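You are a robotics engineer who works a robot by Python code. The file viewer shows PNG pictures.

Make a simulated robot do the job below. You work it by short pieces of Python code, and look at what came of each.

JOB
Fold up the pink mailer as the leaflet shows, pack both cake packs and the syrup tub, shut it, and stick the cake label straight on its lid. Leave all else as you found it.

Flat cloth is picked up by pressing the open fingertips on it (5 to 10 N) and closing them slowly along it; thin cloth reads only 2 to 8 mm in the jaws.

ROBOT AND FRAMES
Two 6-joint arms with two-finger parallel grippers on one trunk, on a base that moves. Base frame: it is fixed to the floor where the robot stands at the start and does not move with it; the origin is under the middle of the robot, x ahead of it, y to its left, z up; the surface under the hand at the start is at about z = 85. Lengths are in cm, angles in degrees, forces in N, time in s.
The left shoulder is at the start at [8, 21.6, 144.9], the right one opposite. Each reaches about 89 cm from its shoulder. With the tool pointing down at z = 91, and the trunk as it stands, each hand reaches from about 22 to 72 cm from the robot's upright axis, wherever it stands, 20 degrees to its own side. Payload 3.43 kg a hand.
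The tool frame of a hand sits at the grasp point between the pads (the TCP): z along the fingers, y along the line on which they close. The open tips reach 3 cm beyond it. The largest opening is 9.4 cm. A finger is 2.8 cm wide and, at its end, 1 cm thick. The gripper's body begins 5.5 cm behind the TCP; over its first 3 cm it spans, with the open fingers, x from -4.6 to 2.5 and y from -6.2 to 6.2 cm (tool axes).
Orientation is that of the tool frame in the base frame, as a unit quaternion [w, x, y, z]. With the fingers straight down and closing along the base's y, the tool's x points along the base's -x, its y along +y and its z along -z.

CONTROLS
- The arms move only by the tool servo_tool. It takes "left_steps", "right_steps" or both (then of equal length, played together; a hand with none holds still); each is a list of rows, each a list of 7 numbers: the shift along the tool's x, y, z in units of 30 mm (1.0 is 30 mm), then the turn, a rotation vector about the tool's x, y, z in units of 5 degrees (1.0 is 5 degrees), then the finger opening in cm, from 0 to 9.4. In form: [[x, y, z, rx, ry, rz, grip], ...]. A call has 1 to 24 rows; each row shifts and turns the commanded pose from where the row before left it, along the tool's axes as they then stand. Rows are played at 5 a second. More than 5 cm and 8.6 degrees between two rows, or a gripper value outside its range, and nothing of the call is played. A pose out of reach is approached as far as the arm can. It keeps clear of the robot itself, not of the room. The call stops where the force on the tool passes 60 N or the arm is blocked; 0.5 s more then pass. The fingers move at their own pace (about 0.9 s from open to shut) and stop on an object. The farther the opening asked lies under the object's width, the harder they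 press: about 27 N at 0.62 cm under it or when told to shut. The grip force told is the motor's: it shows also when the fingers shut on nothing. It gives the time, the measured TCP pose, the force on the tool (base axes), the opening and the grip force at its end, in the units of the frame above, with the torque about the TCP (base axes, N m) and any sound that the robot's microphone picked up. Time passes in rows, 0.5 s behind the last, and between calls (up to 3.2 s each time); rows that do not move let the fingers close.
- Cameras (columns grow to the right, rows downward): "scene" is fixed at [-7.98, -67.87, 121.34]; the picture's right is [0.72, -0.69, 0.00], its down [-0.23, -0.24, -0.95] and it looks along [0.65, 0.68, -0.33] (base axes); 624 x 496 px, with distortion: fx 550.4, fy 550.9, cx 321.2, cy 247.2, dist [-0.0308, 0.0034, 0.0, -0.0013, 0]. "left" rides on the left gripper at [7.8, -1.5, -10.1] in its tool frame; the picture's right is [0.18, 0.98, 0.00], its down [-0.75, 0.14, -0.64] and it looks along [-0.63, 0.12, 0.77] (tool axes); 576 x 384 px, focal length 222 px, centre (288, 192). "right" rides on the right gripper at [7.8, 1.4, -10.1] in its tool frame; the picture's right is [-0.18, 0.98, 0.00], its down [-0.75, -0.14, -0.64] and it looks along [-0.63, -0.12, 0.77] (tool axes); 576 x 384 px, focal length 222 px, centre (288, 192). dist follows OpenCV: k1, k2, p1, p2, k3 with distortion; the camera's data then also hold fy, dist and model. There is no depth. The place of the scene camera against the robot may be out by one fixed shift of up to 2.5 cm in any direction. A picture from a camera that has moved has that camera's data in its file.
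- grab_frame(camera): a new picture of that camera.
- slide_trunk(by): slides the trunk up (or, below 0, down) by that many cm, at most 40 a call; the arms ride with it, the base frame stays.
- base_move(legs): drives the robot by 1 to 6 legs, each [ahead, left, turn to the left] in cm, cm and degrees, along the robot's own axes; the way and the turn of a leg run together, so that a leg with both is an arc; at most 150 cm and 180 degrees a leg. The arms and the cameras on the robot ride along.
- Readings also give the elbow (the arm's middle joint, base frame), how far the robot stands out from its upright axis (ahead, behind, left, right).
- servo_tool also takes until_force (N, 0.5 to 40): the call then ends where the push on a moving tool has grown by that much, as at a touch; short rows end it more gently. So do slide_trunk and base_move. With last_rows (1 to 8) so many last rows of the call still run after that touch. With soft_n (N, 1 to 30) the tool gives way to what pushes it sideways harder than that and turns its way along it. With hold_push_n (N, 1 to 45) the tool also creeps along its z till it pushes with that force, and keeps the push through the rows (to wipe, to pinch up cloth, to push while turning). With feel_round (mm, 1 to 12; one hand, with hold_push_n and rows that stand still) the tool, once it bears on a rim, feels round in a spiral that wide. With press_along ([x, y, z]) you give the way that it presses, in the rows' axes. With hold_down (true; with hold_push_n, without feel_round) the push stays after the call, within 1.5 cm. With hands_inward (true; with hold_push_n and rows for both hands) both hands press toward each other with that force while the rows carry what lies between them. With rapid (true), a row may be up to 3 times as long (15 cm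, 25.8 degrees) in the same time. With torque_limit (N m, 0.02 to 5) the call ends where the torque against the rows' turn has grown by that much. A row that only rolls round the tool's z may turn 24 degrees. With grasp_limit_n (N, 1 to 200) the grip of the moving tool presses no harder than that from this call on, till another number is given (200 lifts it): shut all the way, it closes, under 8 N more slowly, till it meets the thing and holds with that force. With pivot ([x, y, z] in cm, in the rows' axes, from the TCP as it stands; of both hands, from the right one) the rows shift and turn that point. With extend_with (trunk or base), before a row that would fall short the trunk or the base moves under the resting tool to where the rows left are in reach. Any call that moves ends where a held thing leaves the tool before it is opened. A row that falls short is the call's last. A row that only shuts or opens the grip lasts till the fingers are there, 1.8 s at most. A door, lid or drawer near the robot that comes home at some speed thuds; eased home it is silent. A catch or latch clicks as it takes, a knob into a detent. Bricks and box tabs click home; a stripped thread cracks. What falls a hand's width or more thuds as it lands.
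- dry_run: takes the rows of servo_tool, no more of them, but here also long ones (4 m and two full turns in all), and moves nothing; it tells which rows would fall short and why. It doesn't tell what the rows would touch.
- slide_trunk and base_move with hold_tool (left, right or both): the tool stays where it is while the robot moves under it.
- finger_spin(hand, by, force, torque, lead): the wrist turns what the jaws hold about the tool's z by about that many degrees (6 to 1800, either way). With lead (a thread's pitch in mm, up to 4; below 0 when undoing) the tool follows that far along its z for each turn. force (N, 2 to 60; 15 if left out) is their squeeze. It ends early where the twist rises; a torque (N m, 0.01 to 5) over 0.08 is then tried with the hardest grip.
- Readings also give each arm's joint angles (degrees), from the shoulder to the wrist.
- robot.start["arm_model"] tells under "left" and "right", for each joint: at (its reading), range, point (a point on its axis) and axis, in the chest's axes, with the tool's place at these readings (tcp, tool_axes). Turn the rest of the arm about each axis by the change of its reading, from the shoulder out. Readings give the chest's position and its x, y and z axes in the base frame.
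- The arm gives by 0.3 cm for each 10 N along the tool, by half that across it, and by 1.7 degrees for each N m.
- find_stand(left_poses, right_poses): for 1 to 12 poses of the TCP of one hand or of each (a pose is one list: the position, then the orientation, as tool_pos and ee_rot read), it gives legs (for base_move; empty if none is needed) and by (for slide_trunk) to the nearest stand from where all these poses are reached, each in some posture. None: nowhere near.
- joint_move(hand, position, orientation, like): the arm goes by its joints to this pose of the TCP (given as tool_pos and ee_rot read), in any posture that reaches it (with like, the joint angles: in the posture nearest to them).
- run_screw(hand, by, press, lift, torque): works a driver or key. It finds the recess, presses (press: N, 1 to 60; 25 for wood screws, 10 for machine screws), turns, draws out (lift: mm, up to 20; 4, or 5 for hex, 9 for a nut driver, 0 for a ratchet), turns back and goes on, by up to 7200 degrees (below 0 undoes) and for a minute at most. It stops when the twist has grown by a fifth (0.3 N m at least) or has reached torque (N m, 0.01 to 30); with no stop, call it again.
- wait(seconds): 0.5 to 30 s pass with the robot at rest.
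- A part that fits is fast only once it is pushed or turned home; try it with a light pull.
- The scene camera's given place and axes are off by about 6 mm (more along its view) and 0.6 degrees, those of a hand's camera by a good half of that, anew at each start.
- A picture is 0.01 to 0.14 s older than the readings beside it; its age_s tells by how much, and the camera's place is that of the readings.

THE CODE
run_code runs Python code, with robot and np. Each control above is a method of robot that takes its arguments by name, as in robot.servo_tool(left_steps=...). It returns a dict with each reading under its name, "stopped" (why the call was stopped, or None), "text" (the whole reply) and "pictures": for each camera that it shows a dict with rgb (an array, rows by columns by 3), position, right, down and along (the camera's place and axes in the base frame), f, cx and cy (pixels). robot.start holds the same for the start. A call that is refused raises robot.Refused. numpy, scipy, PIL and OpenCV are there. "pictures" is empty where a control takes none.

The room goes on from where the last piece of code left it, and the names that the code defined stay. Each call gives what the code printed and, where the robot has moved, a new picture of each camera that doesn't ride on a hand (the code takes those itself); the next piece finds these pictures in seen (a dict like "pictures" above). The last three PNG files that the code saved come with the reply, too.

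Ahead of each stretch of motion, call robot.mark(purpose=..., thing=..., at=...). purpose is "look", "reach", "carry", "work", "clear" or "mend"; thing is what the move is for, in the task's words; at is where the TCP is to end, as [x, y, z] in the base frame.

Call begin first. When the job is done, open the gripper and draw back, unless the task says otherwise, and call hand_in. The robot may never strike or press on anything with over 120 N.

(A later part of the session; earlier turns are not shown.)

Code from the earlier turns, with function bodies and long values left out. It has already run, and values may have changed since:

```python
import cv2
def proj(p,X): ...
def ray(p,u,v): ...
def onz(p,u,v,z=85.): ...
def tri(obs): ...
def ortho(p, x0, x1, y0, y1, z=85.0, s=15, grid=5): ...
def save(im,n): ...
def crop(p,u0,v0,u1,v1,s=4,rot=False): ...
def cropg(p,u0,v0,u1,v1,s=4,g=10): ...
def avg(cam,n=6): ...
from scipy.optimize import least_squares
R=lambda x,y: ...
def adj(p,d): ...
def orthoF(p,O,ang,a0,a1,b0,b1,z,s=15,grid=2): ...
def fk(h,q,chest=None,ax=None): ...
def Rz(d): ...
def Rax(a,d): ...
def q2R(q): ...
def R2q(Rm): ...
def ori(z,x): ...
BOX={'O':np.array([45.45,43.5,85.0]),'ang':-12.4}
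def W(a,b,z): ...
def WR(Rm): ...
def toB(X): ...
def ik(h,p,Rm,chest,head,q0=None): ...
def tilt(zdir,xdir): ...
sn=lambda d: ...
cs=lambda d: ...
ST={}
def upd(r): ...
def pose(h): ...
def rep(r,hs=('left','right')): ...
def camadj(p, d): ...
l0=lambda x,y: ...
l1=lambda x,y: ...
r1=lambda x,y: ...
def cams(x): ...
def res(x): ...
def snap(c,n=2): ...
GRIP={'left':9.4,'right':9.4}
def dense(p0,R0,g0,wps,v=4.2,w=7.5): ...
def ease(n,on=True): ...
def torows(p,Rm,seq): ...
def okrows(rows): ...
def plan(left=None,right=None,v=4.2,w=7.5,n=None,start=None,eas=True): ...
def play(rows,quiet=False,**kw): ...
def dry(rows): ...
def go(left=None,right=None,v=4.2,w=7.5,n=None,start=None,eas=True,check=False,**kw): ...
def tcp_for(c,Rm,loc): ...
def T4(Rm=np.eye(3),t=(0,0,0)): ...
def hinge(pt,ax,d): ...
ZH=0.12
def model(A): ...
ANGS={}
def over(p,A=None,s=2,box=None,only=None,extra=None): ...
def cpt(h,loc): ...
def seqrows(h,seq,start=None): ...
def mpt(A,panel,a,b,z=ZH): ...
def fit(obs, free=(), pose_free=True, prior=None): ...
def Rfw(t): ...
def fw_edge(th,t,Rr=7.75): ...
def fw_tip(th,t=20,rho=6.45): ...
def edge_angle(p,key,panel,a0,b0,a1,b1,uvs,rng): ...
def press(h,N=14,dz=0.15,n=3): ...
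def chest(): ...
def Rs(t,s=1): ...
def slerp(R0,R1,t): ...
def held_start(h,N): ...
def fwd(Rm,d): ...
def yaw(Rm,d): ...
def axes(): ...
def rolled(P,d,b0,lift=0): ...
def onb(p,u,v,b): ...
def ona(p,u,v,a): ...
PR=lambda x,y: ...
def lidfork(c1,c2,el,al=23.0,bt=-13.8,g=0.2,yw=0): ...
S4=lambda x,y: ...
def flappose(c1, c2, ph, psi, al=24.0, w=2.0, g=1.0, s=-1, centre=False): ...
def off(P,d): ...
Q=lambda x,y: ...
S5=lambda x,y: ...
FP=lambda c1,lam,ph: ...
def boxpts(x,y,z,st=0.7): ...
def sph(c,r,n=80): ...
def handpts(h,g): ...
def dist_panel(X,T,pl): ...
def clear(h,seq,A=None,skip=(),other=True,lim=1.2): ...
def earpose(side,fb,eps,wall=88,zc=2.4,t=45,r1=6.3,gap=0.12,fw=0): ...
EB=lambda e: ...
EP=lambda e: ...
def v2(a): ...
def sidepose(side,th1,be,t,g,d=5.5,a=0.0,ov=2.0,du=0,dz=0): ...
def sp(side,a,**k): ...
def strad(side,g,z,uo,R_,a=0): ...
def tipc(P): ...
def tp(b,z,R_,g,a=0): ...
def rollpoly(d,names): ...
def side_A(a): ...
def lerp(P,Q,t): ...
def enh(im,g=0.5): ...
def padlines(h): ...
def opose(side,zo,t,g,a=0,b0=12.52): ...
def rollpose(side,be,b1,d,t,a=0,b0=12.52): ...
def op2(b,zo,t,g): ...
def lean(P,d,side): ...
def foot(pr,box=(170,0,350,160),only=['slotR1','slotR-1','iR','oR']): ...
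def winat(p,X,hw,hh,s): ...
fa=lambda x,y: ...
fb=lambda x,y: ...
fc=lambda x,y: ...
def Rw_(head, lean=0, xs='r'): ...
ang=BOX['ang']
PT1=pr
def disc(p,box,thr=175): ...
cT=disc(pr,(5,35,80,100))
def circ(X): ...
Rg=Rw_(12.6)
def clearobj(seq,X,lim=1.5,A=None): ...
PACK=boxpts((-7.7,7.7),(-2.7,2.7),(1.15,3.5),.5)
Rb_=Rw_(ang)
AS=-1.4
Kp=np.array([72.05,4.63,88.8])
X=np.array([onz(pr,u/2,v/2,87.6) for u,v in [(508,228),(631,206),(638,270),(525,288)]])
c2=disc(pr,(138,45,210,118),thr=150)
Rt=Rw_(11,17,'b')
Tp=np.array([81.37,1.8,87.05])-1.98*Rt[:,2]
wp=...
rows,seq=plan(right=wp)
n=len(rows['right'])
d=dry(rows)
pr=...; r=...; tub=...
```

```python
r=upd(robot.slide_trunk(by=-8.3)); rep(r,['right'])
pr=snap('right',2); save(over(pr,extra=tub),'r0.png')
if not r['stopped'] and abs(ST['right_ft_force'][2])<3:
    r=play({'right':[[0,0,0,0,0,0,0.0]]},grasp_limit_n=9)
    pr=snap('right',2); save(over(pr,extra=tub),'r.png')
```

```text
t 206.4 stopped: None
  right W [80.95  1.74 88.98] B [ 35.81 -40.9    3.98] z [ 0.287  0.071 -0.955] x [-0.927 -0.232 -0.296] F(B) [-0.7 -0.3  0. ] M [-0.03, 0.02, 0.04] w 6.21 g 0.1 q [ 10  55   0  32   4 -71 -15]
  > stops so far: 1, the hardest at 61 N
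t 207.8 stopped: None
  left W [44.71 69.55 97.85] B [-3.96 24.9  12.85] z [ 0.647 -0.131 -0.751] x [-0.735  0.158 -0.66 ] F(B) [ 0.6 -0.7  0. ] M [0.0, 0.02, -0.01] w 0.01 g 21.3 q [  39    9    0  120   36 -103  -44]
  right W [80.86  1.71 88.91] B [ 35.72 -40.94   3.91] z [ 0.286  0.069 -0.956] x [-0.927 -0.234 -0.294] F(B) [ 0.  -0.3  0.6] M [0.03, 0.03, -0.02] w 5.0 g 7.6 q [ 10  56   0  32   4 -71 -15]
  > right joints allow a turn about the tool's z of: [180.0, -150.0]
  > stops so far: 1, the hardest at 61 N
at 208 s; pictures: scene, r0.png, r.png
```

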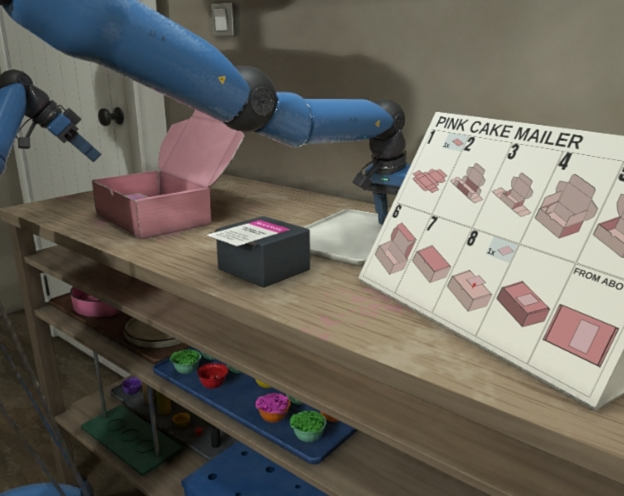

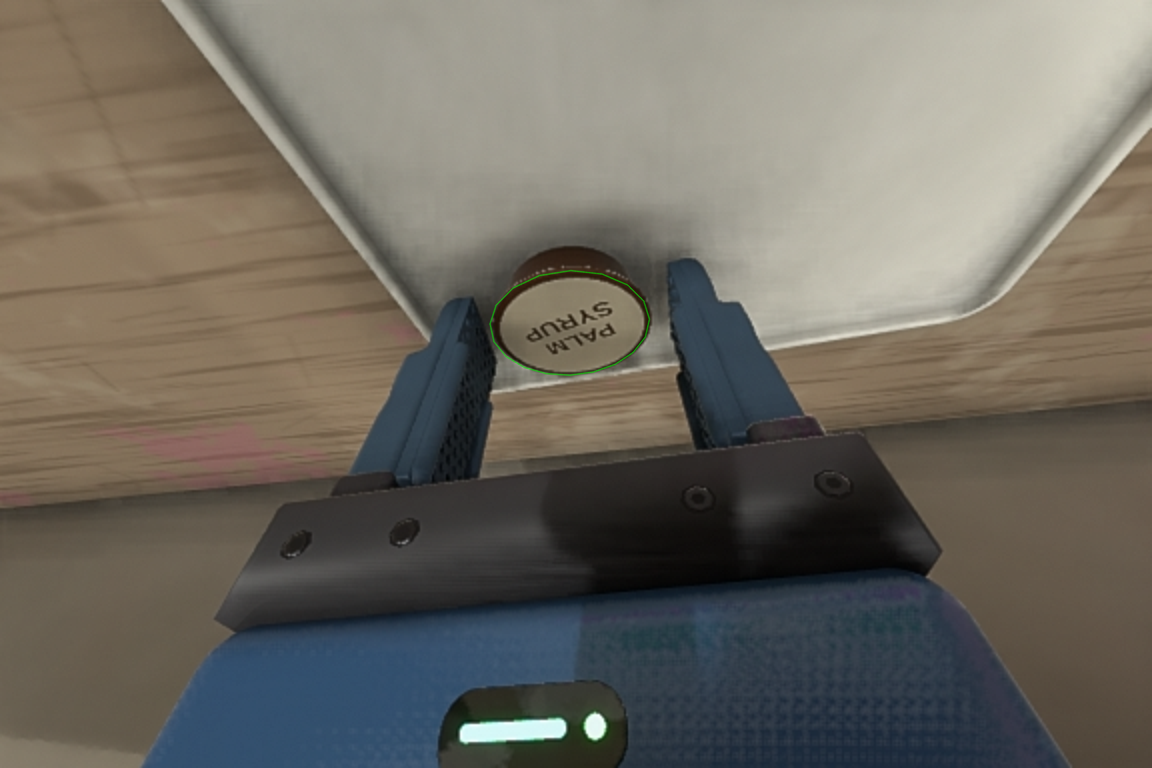

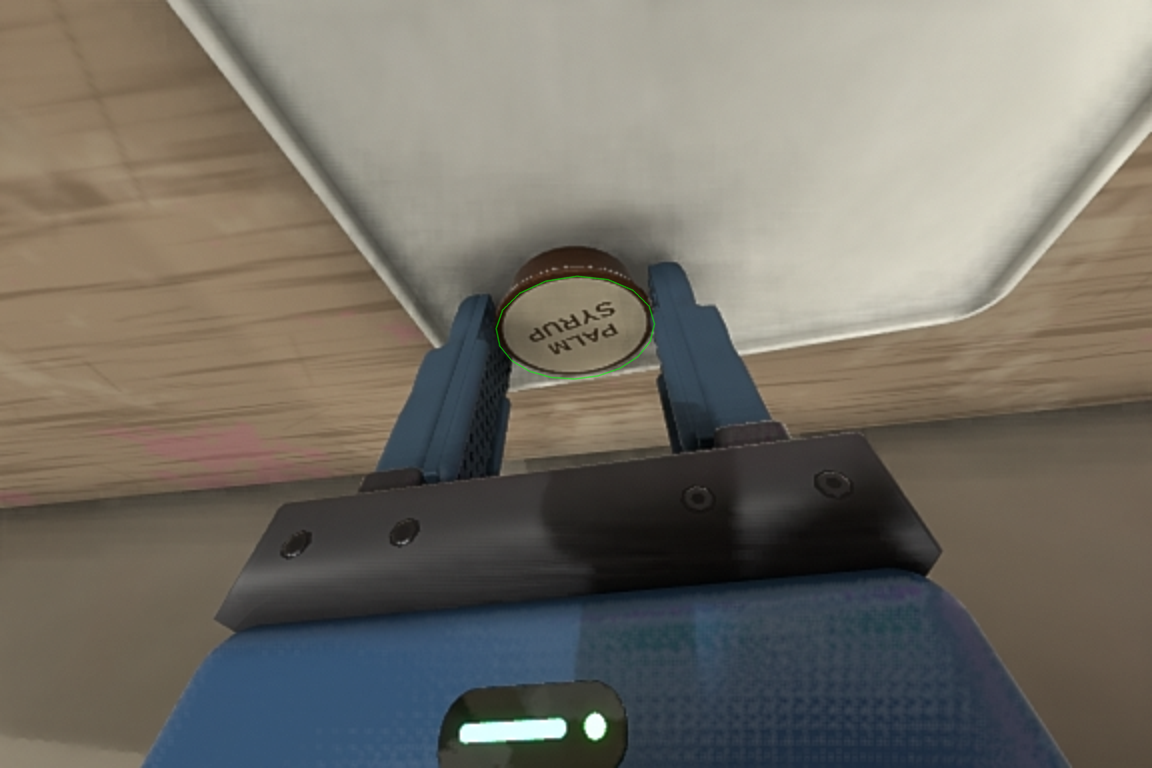

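```python
Rt2=Rw_(ang,17,'b'); Tq=W(4.02,0,3.68)
robot.mark(purpose='carry',thing='syrup tub',at=list(Tq.round(1)))
r=upd(robot.slide_trunk(by=10)); rep(r,['right'])
pR,RR=pose('right')
TUB=(np.array([[81.37+2.52*cs(t),1.8+2.52*sn(t),z] for t in range(0,360,15) for z in (85.45,86.3,87.2)])-[80.86,1.71,88.91])@RR
wp=[(np.array([64,11,99]),Rw_(7,17,'b'),0),(W(3.5,-19,14),Rw_(1,17,'b'),0),(W(3.5,-3.5,12.8),Rt2,0),(W(3.95,0,9),Rt2,0),(W(4.02,0,4.6),Rt2,0)]
rows,seq=plan(right=wp,v=3.5); clear('right',seq['right'],lim=1.8); clearobj(seq['right'],TUB); d=dry(rows)
print([toB(s_[0]).round(1).tolist() for s_ in seq['right'][-7:]])
pr=snap('right',2); save(crop(pr,0,0,576,384,2),'r.png')
```

```text
t 209.6 stopped: None
  right W [81.    1.8  98.93] B [ 35.85 -40.84  13.93] z [ 0.285  0.071 -0.956] x [-0.927 -0.234 -0.294] F(B) [-0.8 -0.3 -0.2] M [0.02, 0.0, -0.01] w 5.0 g 7.4 q [ 10  56   0  32   4 -71 -15]
  > stops so far: 1, the hardest at 61 N
CLEAR right {('fing', 'b'): (1.74, 19), ('fing', 'base'): (1.21, 19), ('fing', 'table'): (1.33, 19)}
OBJ {'b': (0.88, 19), 'l': (1.44, 16), 'base': (1.01, 19)}
DRY 20 every row is in reach
[[3.3, -11.7, 13.8], [3.4, -8.0, 13.5], [3.4, -4.7, 13.0], [3.7, -1.7, 11.8], [4.0, 0.0, 8.8], [4.0, 0.0, 6.1], [4.0, 0.0, 4.6]]
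at 210 s; pictures: scene, r.png
```

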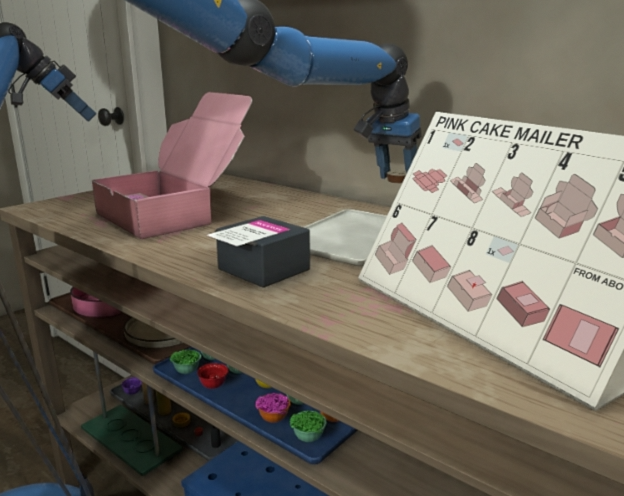

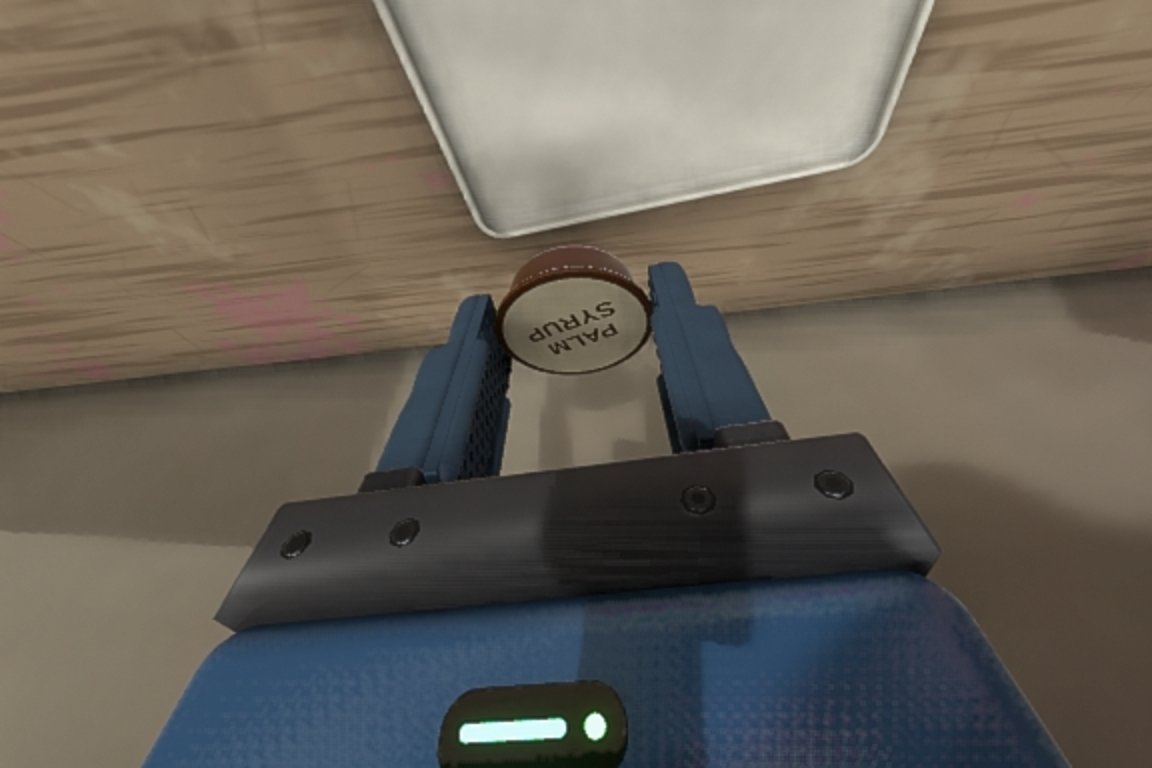

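```python
r=play(rows)
if not r['stopped']:
    pR,RR=pose('right'); dn=RR.T@np.array([0,0,-0.13])
    r=play({'right':[[*dn,0,0,0,0]]*4},until_force=2.5)
pr=snap('right',2); save(over(pr),'r.png')
```

```text
t 214.1 stopped: None
  left W [ 44.74  69.65 107.84] B [-3.94 25.   22.84] z [ 0.647 -0.131 -0.751] x [-0.735  0.158 -0.66 ] F(B) [-0.3  0.3 -0.1] M [0.02, 0.0, 0.03] w 0.01 g 21.3 q [  39   10    0  120   36 -103  -44]
  right W [51.12 44.35 89.73] B [3.77 0.07 4.73] z [ 0.295 -0.    -0.956] x [-0.956 -0.    -0.295] F(B) [0.5 0.3 0.2] M [-0.03, 0.01, 0.01] w 5.0 g 7.2 q [-43  29   0  64 -14 -83  54]
  > right joints allow a turn about the tool's z of: [110.0, -220.0]
  > stops so far: 1, the hardest at 61 N
t 215.4 stopped: stopped in row 4 (right hand): the force on the tool changed by as much as was asked; the commanded pose now lies on the row's line, as far along as the tool got
  left W [ 44.73  69.64 107.83] B [-3.95 24.99 22.83] z [ 0.647 -0.131 -0.751] x [-0.735  0.158 -0.66 ] F(B) [ 0.8 -0.3  0.8] M [-0.02, 0.01, 0.0] w 0.01 g 21.1 q [  39   10    0  120   36 -103  -44]
  right W [51.19 44.43 88.68] B [3.83 0.15 3.68] z [ 0.295 -0.002 -0.956] x [-0.956 -0.003 -0.295] F(B) [-1.   0.   0.2] M [-0.04, -0.03, -0.02] w 5.0 g 7.5 q [-43  29   0  62 -14 -82  54]
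  > right joints allow a turn about the tool's z of: [110.0, -220.0]
  > stops so far: 1, the hardest at 61 N
  > stopped in row 4 (right hand): the force on the tool changed by as much as was asked; the commanded pose now lies on the row's line, as far along as the tool got
at 215 s; pictures: scene, r.png
```

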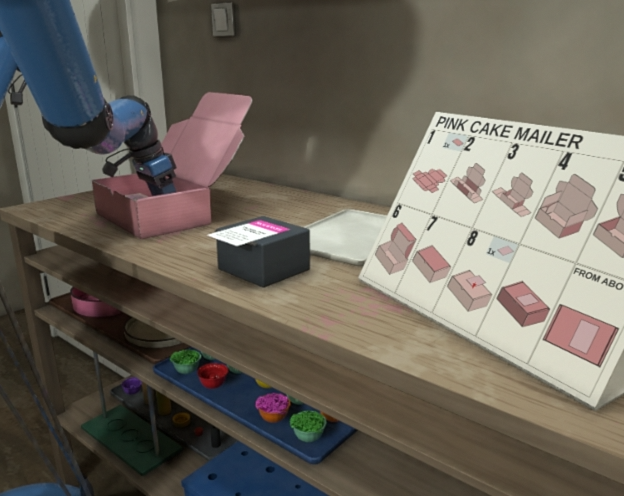

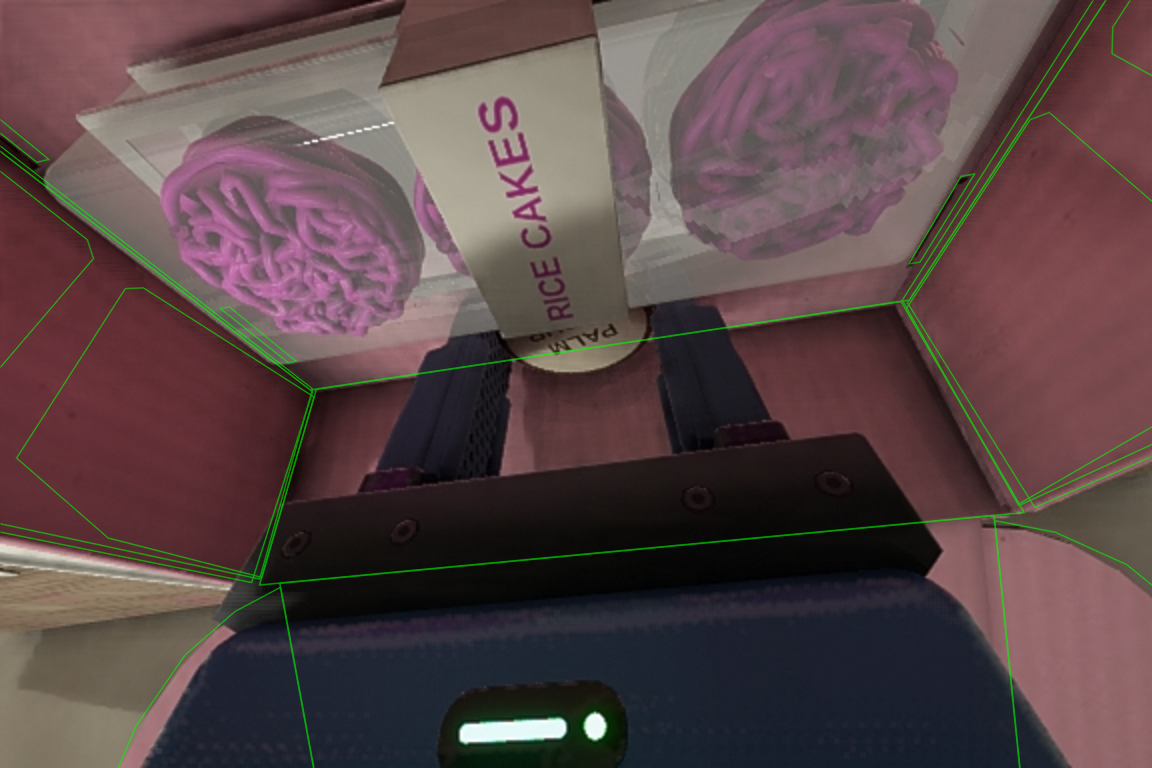

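```python
ps=snap('scene',6); pl=snap('left',4)
save(over(ps,s=7,box=(140,80,270,200),only=['l','t','lfL','lfR','b']),'s.png'); save(over(pl,s=3,box=(0,0,330,300),only=['l','t','lfL','lfR','b']),'l.png'); print(ANGS)
```

```text
{'f': np.float64(88.53035408149704), 'lfR': 16, 'b': 88.5, 'l': -34.5, 't': -1, 'beR': np.float64(85.85055810658704), 'feR': 88, 'beL': np.float64(91.75376927579475), 'feL': 88, 'oL': 90, 'iL': 180, 'oR': 90, 'iR': 180}
at 215 s; pictures: s.png, l.png
```

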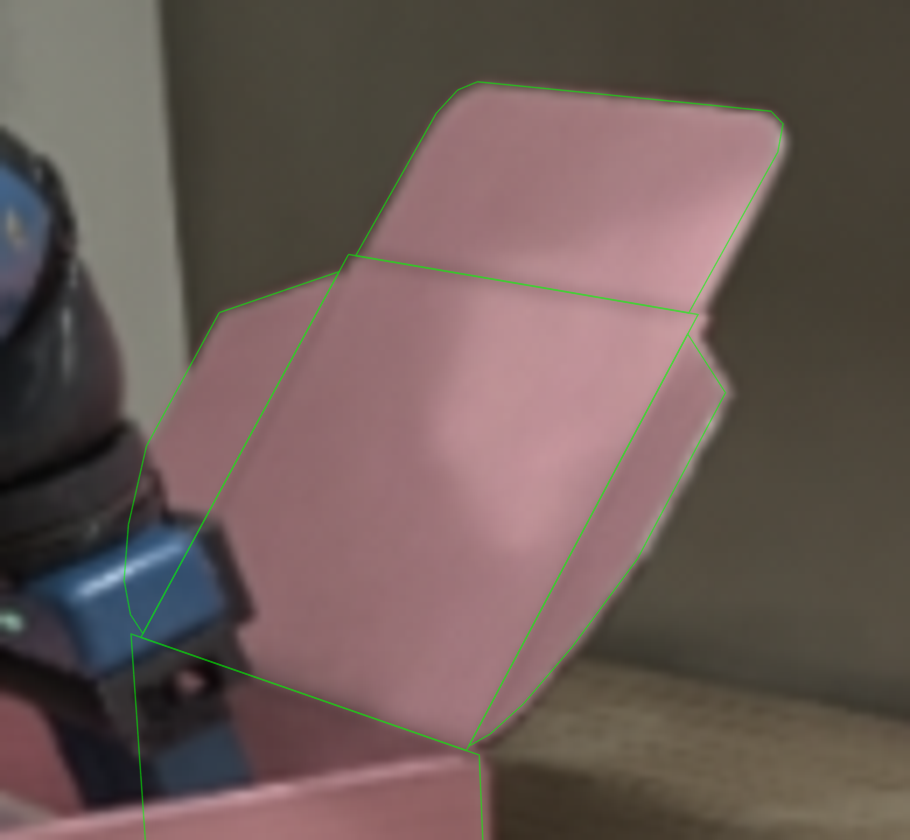

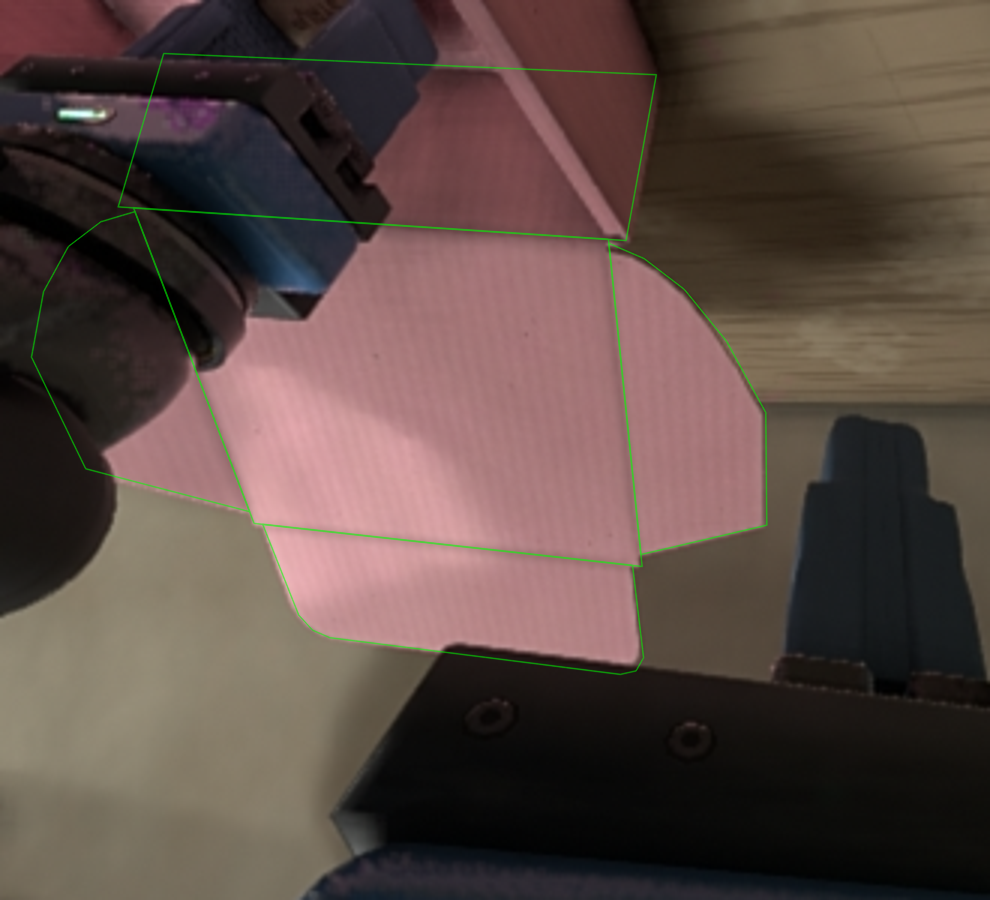

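```python
def LA(Lm,tau=0,pl_=0,pr_=16,c1=None):
    A=dict(ANGS); A['b']=c1 or ANGS['b']; A['l']=180-Lm-A['b']; A['t']=tau; A['lfL']=pl_; A['lfR']=pr_; return A
HG=mpt(ANGS,'b',15.85,0); print('hinge',HG)
def Rd(d,up=False):
    d=np.array(d,float); d/=np.linalg.norm(d); x=np.array([0,0,-1.]); x=x-d*(x@d); return tilt(d,-x if up else x)
def Rpy(P,yw): return Rd([cs(P)*cs(yw),cs(P)*sn(yw),-sn(P)])
def g1(al,r,P,b=-2,yw=15,off=0,zt=0.0):
    E=np.array([HG[0]-r*cs(al),b,HG[2]+r*sn(al)]); R_=Rpy(P,yw)
    return (tcp_for(W(*E),R_,[1.45+off,0,zt]),R_,0)
G1=[g1(126,22.75,58,off=1.3),g1(122,22.6,56),g1(112,22.45,50),g1(100,22.4,44),g1(85,22.4,40),g1(70,22.4,38),g1(57,22.45,38),g1(46,22.5,38)]
FING={s:np.vstack([boxpts((-1.38,1.38),(-1,1),(0.25,3),.25),boxpts((-1.5,1.5),(-1.6,1.6),(-5.5,0.25),.3)]) for s in (1,-1)}
def flapc(side,Lm,ph,R_,s=10.3,w=5.0,gap=0.0):
    nm='lfL' if side>0 else 'lfR'; T,plg=model(LA(Lm,0,ph,ph))[nm]; Rb=Rz(BOX['ang'])
    nout=-T[:3,2]; pt=(T@[15.85+s,side*(11.28+w),ZH,1])[:3]
    RB=Rb.T@R_; loc=np.array([0,-side*1.0*np.sign(RB[1,1]),3.0])
    p0=pt-RB@loc; X=FING[side]@RB.T+p0
    # flat coordinates of the finger points; push out along the normal till none over the flap is behind its face
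    Q=(X-T[:3,3])@T[:3,:3]; from_=np.array([(16,11.28),(16.5,12.8),(17.6,14.5),(19.6,16.3),(22.6,18.05),(28.2,18.05),(30.6,11.28)],np.float32)
    ins=np.array([cv2.pointPolygonTest(from_,(float(q[0]),float(side*q[1])),False)>=0 for q in Q])
    i=np.argmax(np.where(ins,Q[:,2],-99)); sh=Q[i,2]-0.01+gap
    return (W(*(p0+nout*sh)),R_,0),(round(Q[i,0]-15.85,1),round(side*Q[i,1]-11.28,1),FING[side][i].round(1))
RF={1:Rd([0.62,-0.55,-0.56]),-1:Rd([0.62,0.55,-0.56])}
c,hd=chest(); print(c)
def ikp(h,P_,dz=0,q0=None):
    q,e,J=ik(h,P_[0],P_[1],c+[0,0,dz],hd,q0 if q0 is not None else np.array(ST[h+'_joint angles'],float)); return q.round().astype(int),round(e,2),J[3].round() if len(J)>3 else None
for P_ in G1: print('G1',toB(P_[0]).round(1),*ikp('right',P_))
for Lm,ph in [(80,0),(80,25),(80,50),(80,75),(78,98),(55,98),(37,98)]:
    for side,h in ((1,'left'),(-1,'right')):
        P_,info=flapc(side,Lm,ph,RF[side]); print(Lm,ph,h,toB(P_[0]).round(1),info,*ikp(h,P_)); clear(h,[P_],A=LA(Lm,0,ph,ph),other=False)
```

```text
hinge [8.10810674 0.         8.06727573]
[  1.02  24.57 140.97]
G1 [23.7 -1.4 27.9] [-29  49   0  65 -12 -85  22] 0.0 [ 36.  22. 120.]
G1 [21.2 -1.7 28. ] [-31  45   0  74 -14 -88  22] 0.0 [ 34.  21. 118.]
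G1 [17.6 -1.7 29.8] [-34  39   0  87 -18 -89  23] 0.0 [ 31.  21. 115.]
G1 [13.  -1.7 31.2] [-39  32   0  99 -23 -90  25] 0.0 [ 27.  20. 112.]
G1 [ 7.1 -1.8 31.5] [-45  26   0 109 -29 -92  27] 0.0 [ 23.  19. 110.]
G1 [ 1.3 -1.8 30.3] [-52  20   0 115 -35 -93  31] 0.0 [ 20.  18. 108.]
G1 [-3.3 -1.8 28. ] [-58  15   0 117 -39 -94  36] 0.0 [ 17.  16. 107.]
G1 [-6.7 -1.8 25.4] [-63  11   0 117 -42 -93  42] 0.0 [ 15.  14. 106.]
80 0 left [ 7.8 18.7 20.4] (np.float64(11.1), np.float64(6.6), array([ 1.5, -1.6,  0.2])) [ 29  20   0  92  55 -95 -67] 0.0 [ 19.  56. 108.]
CLEAR left {('fing', 'lfL'): (0.02, 0)}
80 0 right [  7.8 -18.7  20.4] (np.float64(11.1), np.float64(6.6), array([1.5, 1.6, 0.2])) [-13  -3   0 122  17 -66 -18] 0.0 [ 13.   5. 105.]
CLEAR right {('fing', 'lfR'): (0.02, 0)}
80 25 left [ 4.2 18.8 19.7] (np.float64(12.2), np.float64(6.7), array([ 0. , -1.6,  0.2])) [ 32  16   0  97  56 -98 -67] 0.0 [ 17.  55. 107.]
CLEAR left {('fing', 'lfL'): (0.14, 0)}
80 25 right [  4.2 -18.8  19.7] (np.float64(12.2), np.float64(6.7), array([0. , 1.6, 0.2])) [-16  -9   0 127  15 -64 -16] 0.0 [ 10.   3. 105.]
CLEAR right {('fing', 'lfR'): (0.14, 0)}
80 50 left [ 1.5 17.1 19.2] (np.float64(9.3), np.float64(5.9), array([ 1.4, -1. ,  3. ])) [ 33  11   0 103  57 -99 -67] 0.0 [ 14.  54. 106.]
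CLEAR left {('fing', 'lfL'): (0.11, 0)}
80 50 right [  1.5 -17.1  19.2] (np.float64(9.3), np.float64(5.9), array([1.4, 1. , 3. ])) [-22 -12   0 128   9 -61 -10] 0.0 [  8.   2. 105.]
CLEAR right {('fing', 'lfR'): (0.11, 0)}
80 75 left [ 0.5 15.4 19.1] (np.float64(11.3), np.float64(4.1), array([-1.4, -1. ,  3. ])) [ 32   8   0 107  57 -99 -66] 0.0 [ 13.  52. 106.]
CLEAR left {('fing', 'lfL'): (0.11, 0)}
80 75 right [  0.5 -15.4  19.1] (np.float64(11.3), np.float64(4.1), array([-1.4,  1. ,  3. ])) [-26 -12   0 128   5 -61  -6] 0.0 [  8.   2. 105.]
CLEAR right {('fing', 'lfR'): (0.11, 0)}
78 98 left [-0.2 13.7 18.8] (np.float64(11.3), np.float64(4.3), array([-1.4, -1. ,  3. ])) [ 31   5   0 109  56 -98 -65] 0.0 [ 12.  51. 105.]
CLEAR left {('fing', 'lfL'): (0.11, 0)}
78 98 right [ -0.2 -13.7  18.8] (np.float64(11.3), np.float64(4.3), array([-1.4,  1. ,  3. ])) [-30 -11   0 127   2 -60  -2] 0.0 [  9.   2. 105.]
CLEAR right {('fing', 'lfR'): (0.11, 0)}
55 98 left [-3.1 13.7 15.3] (np.float64(10.9), np.float64(4.0), array([-1.4, -1. ,  3. ])) [ 34   1   0 108  56 -97 -72] 0.0 [  9.  50. 105.]
CLEAR left {('fing', 'lfL'): (0.11, 0)}
55 98 right [ -3.1 -13.7  15.3] (np.float64(10.9), np.float64(4.0), array([-1.4,  1. ,  3. ])) [-34 -16   0 125  -3 -53   3] 0.0 [  7.  -0. 105.]
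CLEAR right {('fing', 'lfR'): (0.11, 0)}
37 98 left [-4.4 13.8 11.9] (np.float64(10.5), np.float64(3.8), array([-1.4, -1. ,  3. ])) [ 36  -1   0 105  56 -95 -78] 0.0 [  8.  49. 105.]
CLEAR left {('fing', 'lfL'): (0.11, 0), ('fing', 'oL'): (1.11, 0), ('fing', 'iL'): (1.12, 0)}
37 98 right [ -4.4 -13.8  11.9] (np.float64(10.5), np.float64(3.8), array([-1.4,  1. ,  3. ])) [-36 -19   0 120  -5 -46   6] 0.0 [  6.  -1. 105.]
CLEAR right {('fing', 'lfR'): (0.11, 0), ('fing', 'oR'): (1.11, 0), ('fing', 'iR'): (1.12, 0)}
at 215 s; pictures: none, as the robot has not moved
```

```python
GRIP['right']=6.4; pR,RR=pose('right')
g0=g1(126,22.75,58,off=2.2,zt=3.2)
wp=[(W(3.6,0.1,8.5),RR,6.4),(W(4.5,-0.3,15),Rpy(70,3),3),(W(11,-1,26),Rpy(62,10),0),(W(17.5,-1.4,31.2),Rpy(58,15),0),g0,G1[0]]
rows,seq=plan(right=wp,v=4.0); clear('right',seq['right'],lim=1.6)
n=len(rows['right'])
for i in range(n): rows['right'][i][6]=6.4 if toB(seq['right'][i][0])[2]<11 else 0
print([toB(s_[0]).round(1).tolist() for s_ in seq['right']])
rows['right']=[[0,0,0,0,0,0,6.4]]+rows['right']; d=dry(rows)
```

```text
CLEAR right {('fing', 't'): (0.9, 11)}
[[3.7, 0.1, 5.8], [3.6, 0.1, 9.6], [4.2, -0.2, 13.4], [5.1, -0.4, 17.0], [6.9, -0.6, 20.5], [9.2, -0.8, 23.8], [11.6, -1.0, 26.7], [14.4, -1.2, 29.8], [17.7, -1.4, 31.2], [22.0, -1.6, 31.2], [23.5, -1.5, 29.9], [23.7, -1.4, 27.9]]
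DRY 13 every row is in reach
at 215 s; pictures: scene
```

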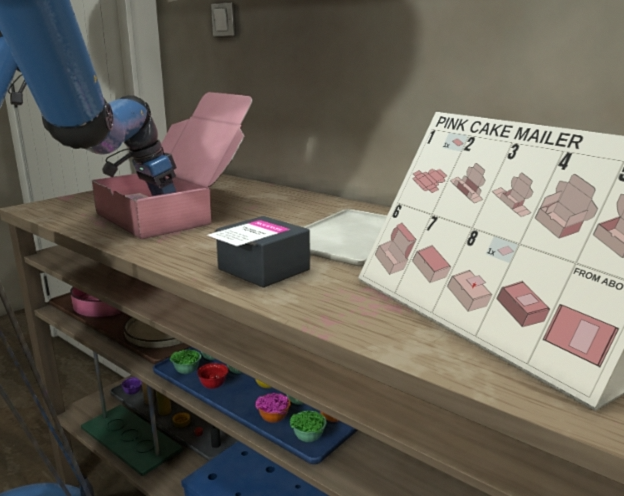

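```python
robot.mark(purpose='reach',thing='pink mailer lid',at=list(G1[0][0].round(1)))
r=play(rows,grasp_limit_n=200,quiet=True); rep(r,['right'])
pr=snap('right',2); save(over(pr),'r0.png'); PIN_=pr
if not r['stopped']:
    robot.mark(purpose='work',thing='pink mailer lid',at=list(G1[-1][0].round(1)))
    r=go(right=G1[1:],v=3.0,w=6)
    ps=snap('scene'); pr=snap('right'); pl=snap('left'); A=LA(50,13)
    save(over(ps,A,s=4,box=(50,50,310,270)),'s.png'); save(over(pl,A),'l.png')
```

```text
t 218.9 stopped: None
  right W [ 71.16  41.61 112.98] B [23.92 -1.61 27.98] z [ 0.51   0.137 -0.849] x [-0.821 -0.217 -0.528] F(B) [-0.   0.2 -1.2] M [0.0, 0.0, -0.01] w 0.01 g 21.1 q [-29  50   0  65 -12 -85  22]
  > right joints allow a turn about the tool's z of: [150.0, -190.0]
  > stops so far: 1, the hardest at 61 N
t 221.3 stopped: None
  left W [ 44.46  69.54 107.87] B [-4.21 24.87 22.87] z [ 0.648 -0.129 -0.75 ] x [-0.733  0.158 -0.661] F(B) [ 0.2  0.  -0.5] M [-0.01, 0.0, 0.04] w 0.01 g 21.5 q [  39   10    0  120   36 -103  -44]
  right W [ 44.2   42.67 114.07] B [-3.05 -1.97 29.07] z [ 0.763  0.21  -0.611] x [-0.592 -0.152 -0.791] F(B) [-4.9 -1.6 12.6] M [0.03, 0.15, 0.0] w 0.01 g 21.0 q [-57  16   0 118 -38 -94  35]
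  > right hand out of reach, approached as far as the arm can: row 10 (row 10: the arm would meet the robot's body; short by 1.4 cm and 0.0 degrees)
  > right joints allow a turn about the tool's z of: [130.0, -200.0]
  > stops so far: 1, the hardest at 61 N
at 221 s; pictures: scene, r0.png, s.png, l.png
```

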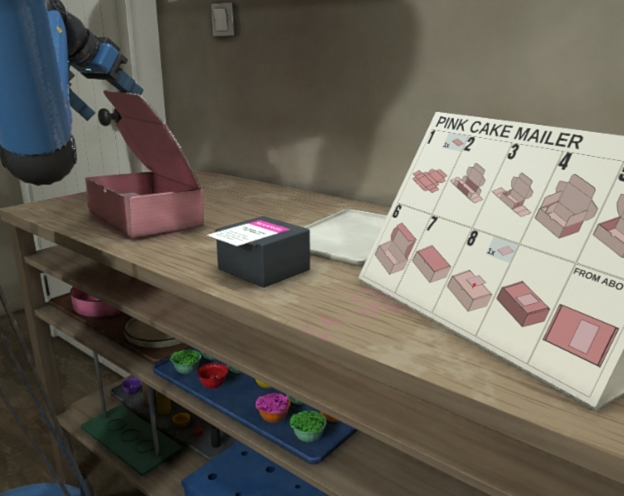

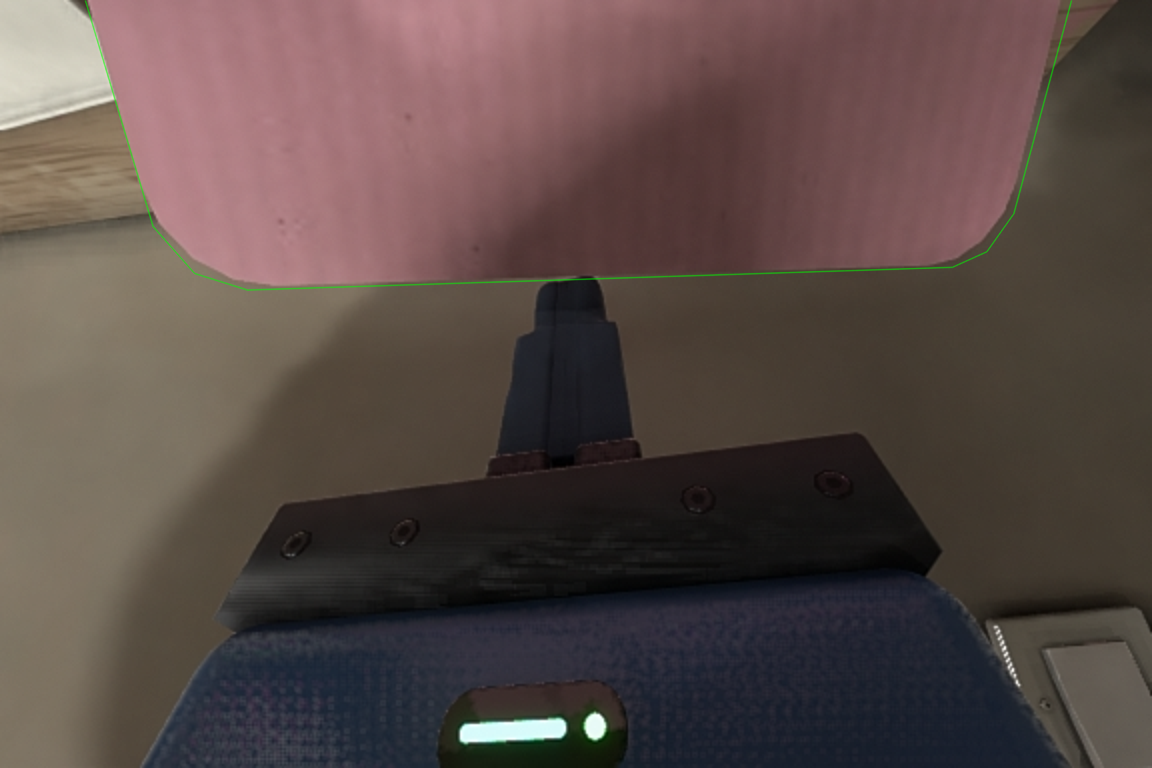

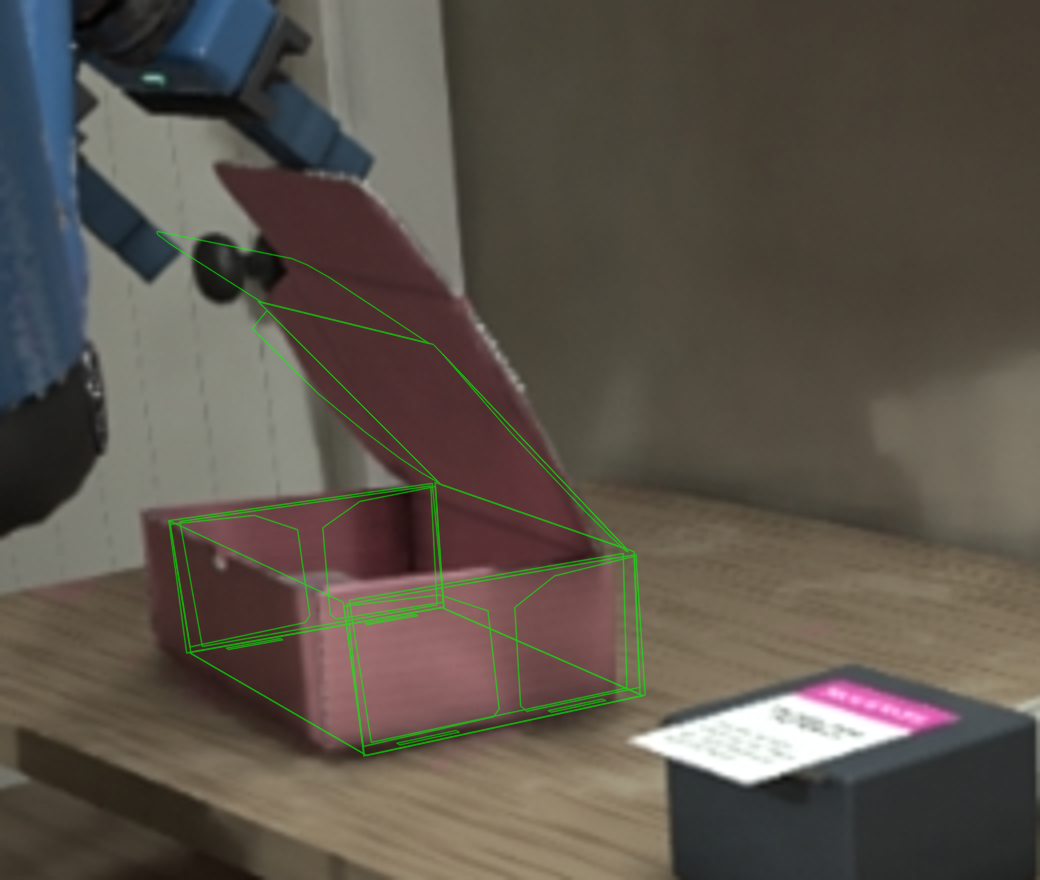

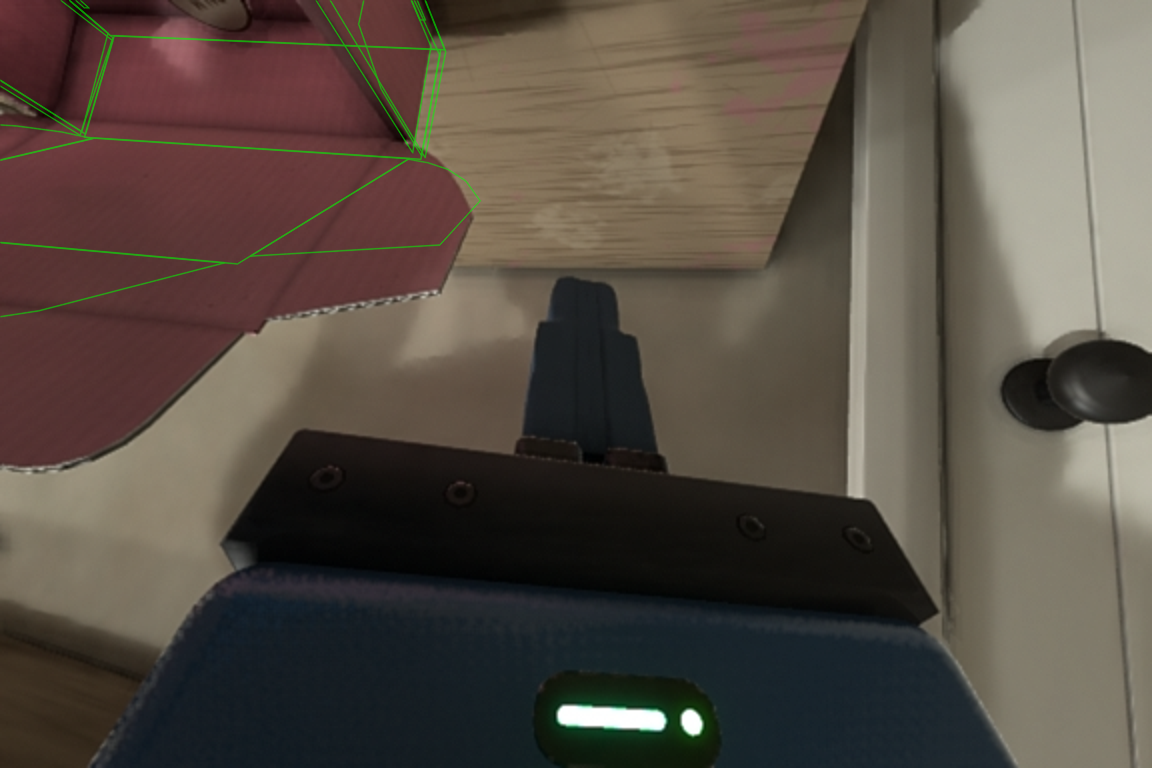

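```python
ps=snap('scene',6); pl=snap('left',4); pr=snap('right',4)
save(cropg(ps,80,80,220,245,6),'s.png'); save(cropg(pl,0,0,260,250,4),'l.png'); save(crop(pr,0,0,576,384,2),'r.png')
```

```text
at 221 s; pictures: s.png, l.png, r.png
```

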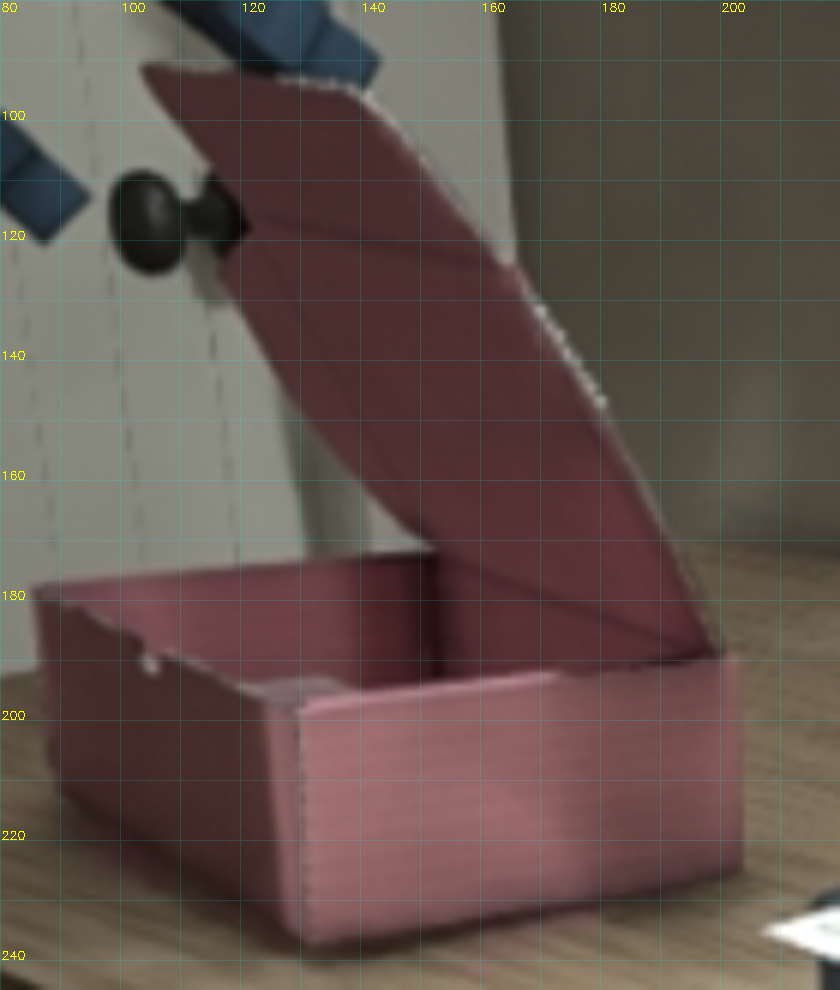

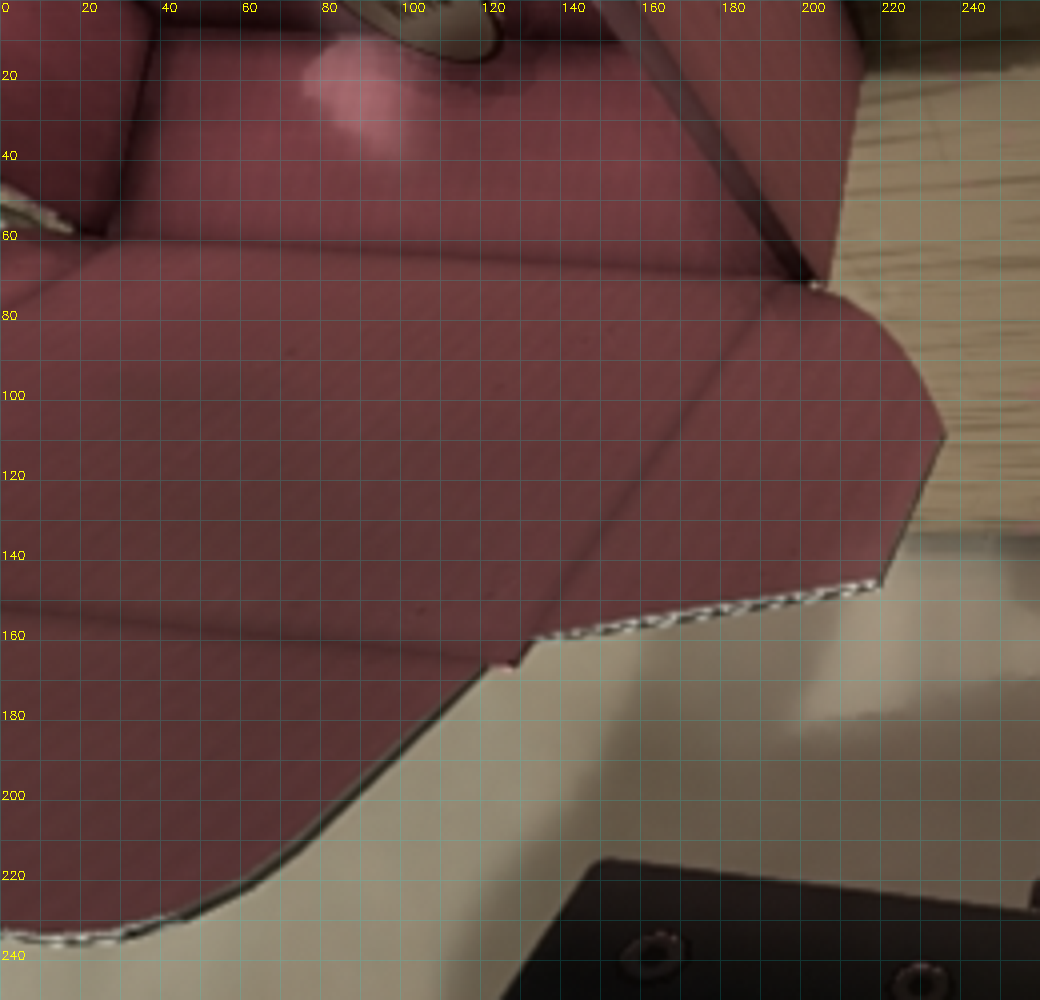

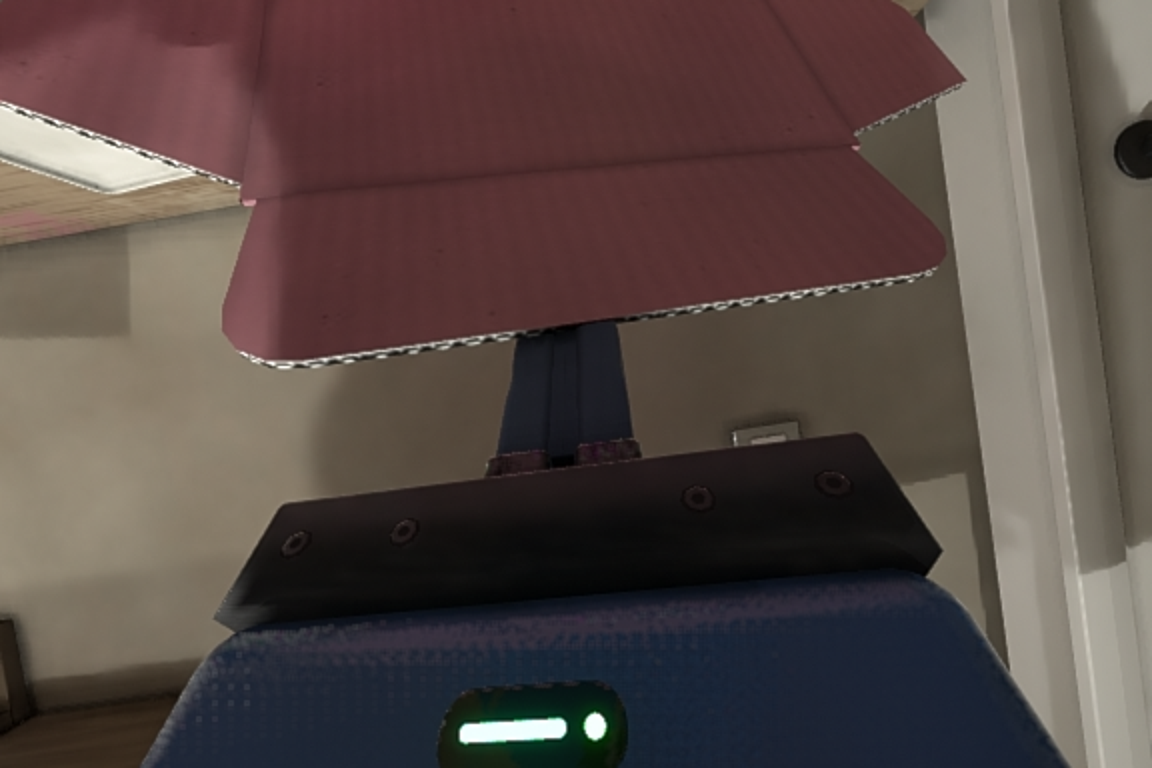

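```python
def fit2(obs,free=(),pitch=True,apply=True):
    O0=BOX['O'].copy(); a0=BOX['ang']; A=dict(ANGS)
    def rs(x):
        for k,v in zip(free,x[4:]): A[k]=v
        M=model(A); o=[]; Rp=Rax([0,1,0],x[3]); piv=np.array([8.0 if x[3]>0 else -8.0,0,0])
        for p,pn,a,b,u,v in obs:
            X=piv+Rp@((M[pn][0]@[a,b,ZH,1])[:3]-piv)
            o+=list(proj(p,O0+[x[0],x[1],0]+Rz(a0+x[2])@X)[0]-(u,v))
        o+=list(x[:3]*0.05)+[x[3]*(0.05 if pitch else 100)]+[(v-ANGS.get(k,0))*(0.3 if k=='b' else 0.005) for k,v in zip(free,x[4:])]
        return np.array(o)
    f=least_squares(rs,np.r_[0,0,0,0.01,[ANGS.get(k,0) for k in free]],loss='soft_l1',f_scale=1.5); e=rs(f.x)
    print('shift(B)',(Rz(-a0)@[f.x[0],f.x[1],0]).round(2),'dang',f.x[2].round(2),'pitch',f.x[3].round(2),{k:round(float(A[k]),1) for k in free},'Lambda',round(180-A['b']-A['l'],1),'\nres',e[:2*len(obs)].round(1))
    if apply: BOX['O']=O0+[f.x[0],f.x[1],0]; BOX['ang']=a0+f.x[2]; ANGS.update(A)
S6=lambda x,y:(80+x/6,80+y/6)
ANGS.update(l=25,t=10)
obs=[(ps,'f',-15.8,12.2,*S6(36,588)),(ps,'oR',-8.05,-20.2,*S6(300,710)),(ps,'base',-8.0,-12.4,*S6(312,942)),(ps,'base',8.05,-12.4,*S6(743,870)),(ps,'oR',8.05,-20.2,*S6(738,657)),(ps,'l',31.3,-11.28,*S6(515,265)),(ps,'lfR',28.2,-18.05,*S6(605,403)),
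(pl,'l',31.3,11.28,128.5,166.5),(pl,'lfL',28.2,18.05,220,146),(pl,'lfL',22.6,18.05,236.5,109),(pl,'oL',8.05,20.2,206,72),(pl,'base',8.05,12.45,216,18),(pl,'b',15.85,-11.6,27,59.5),
(pr,'l',31.3,-11.28,121,102),(pr,'l',31.3,11.28,429.5,74),(pr,'lfL',28.2,18.05,482,41),(pr,'t',38.6,-8.6,143,183),(pr,'t',38.6,8.9,464,137)]
fit2(obs,free=('l','t','lfL','lfR','b'),apply=False)
print(ST['right_ft_force'])
```

```text
shift(B) [-1.41 -0.14  0.  ] dang -0.56 pitch -0.21 {'l': 25.8, 't': 12.3, 'lfL': 2.0, 'lfR': 15.2, 'b': 89.6} Lambda 64.7 
res [ 0.3  2.9 -1.   4.   1.9  3.5  1.7  0.  -0.1  0.  -0.8  0.1 -0.3 -0.6
 -0.  -0.7 -1.  -0.8 -0.3 -2.1  0.2 -0.4  2.  -1.1  1.4  0.1 -3.2  0.1
 -0.9  1.4 -0.7  2.5  1.5 -0.5  2.1  0.8]
[-5.0, -1.3, 12.6]
at 221 s; pictures: none, as the robot has not moved
```

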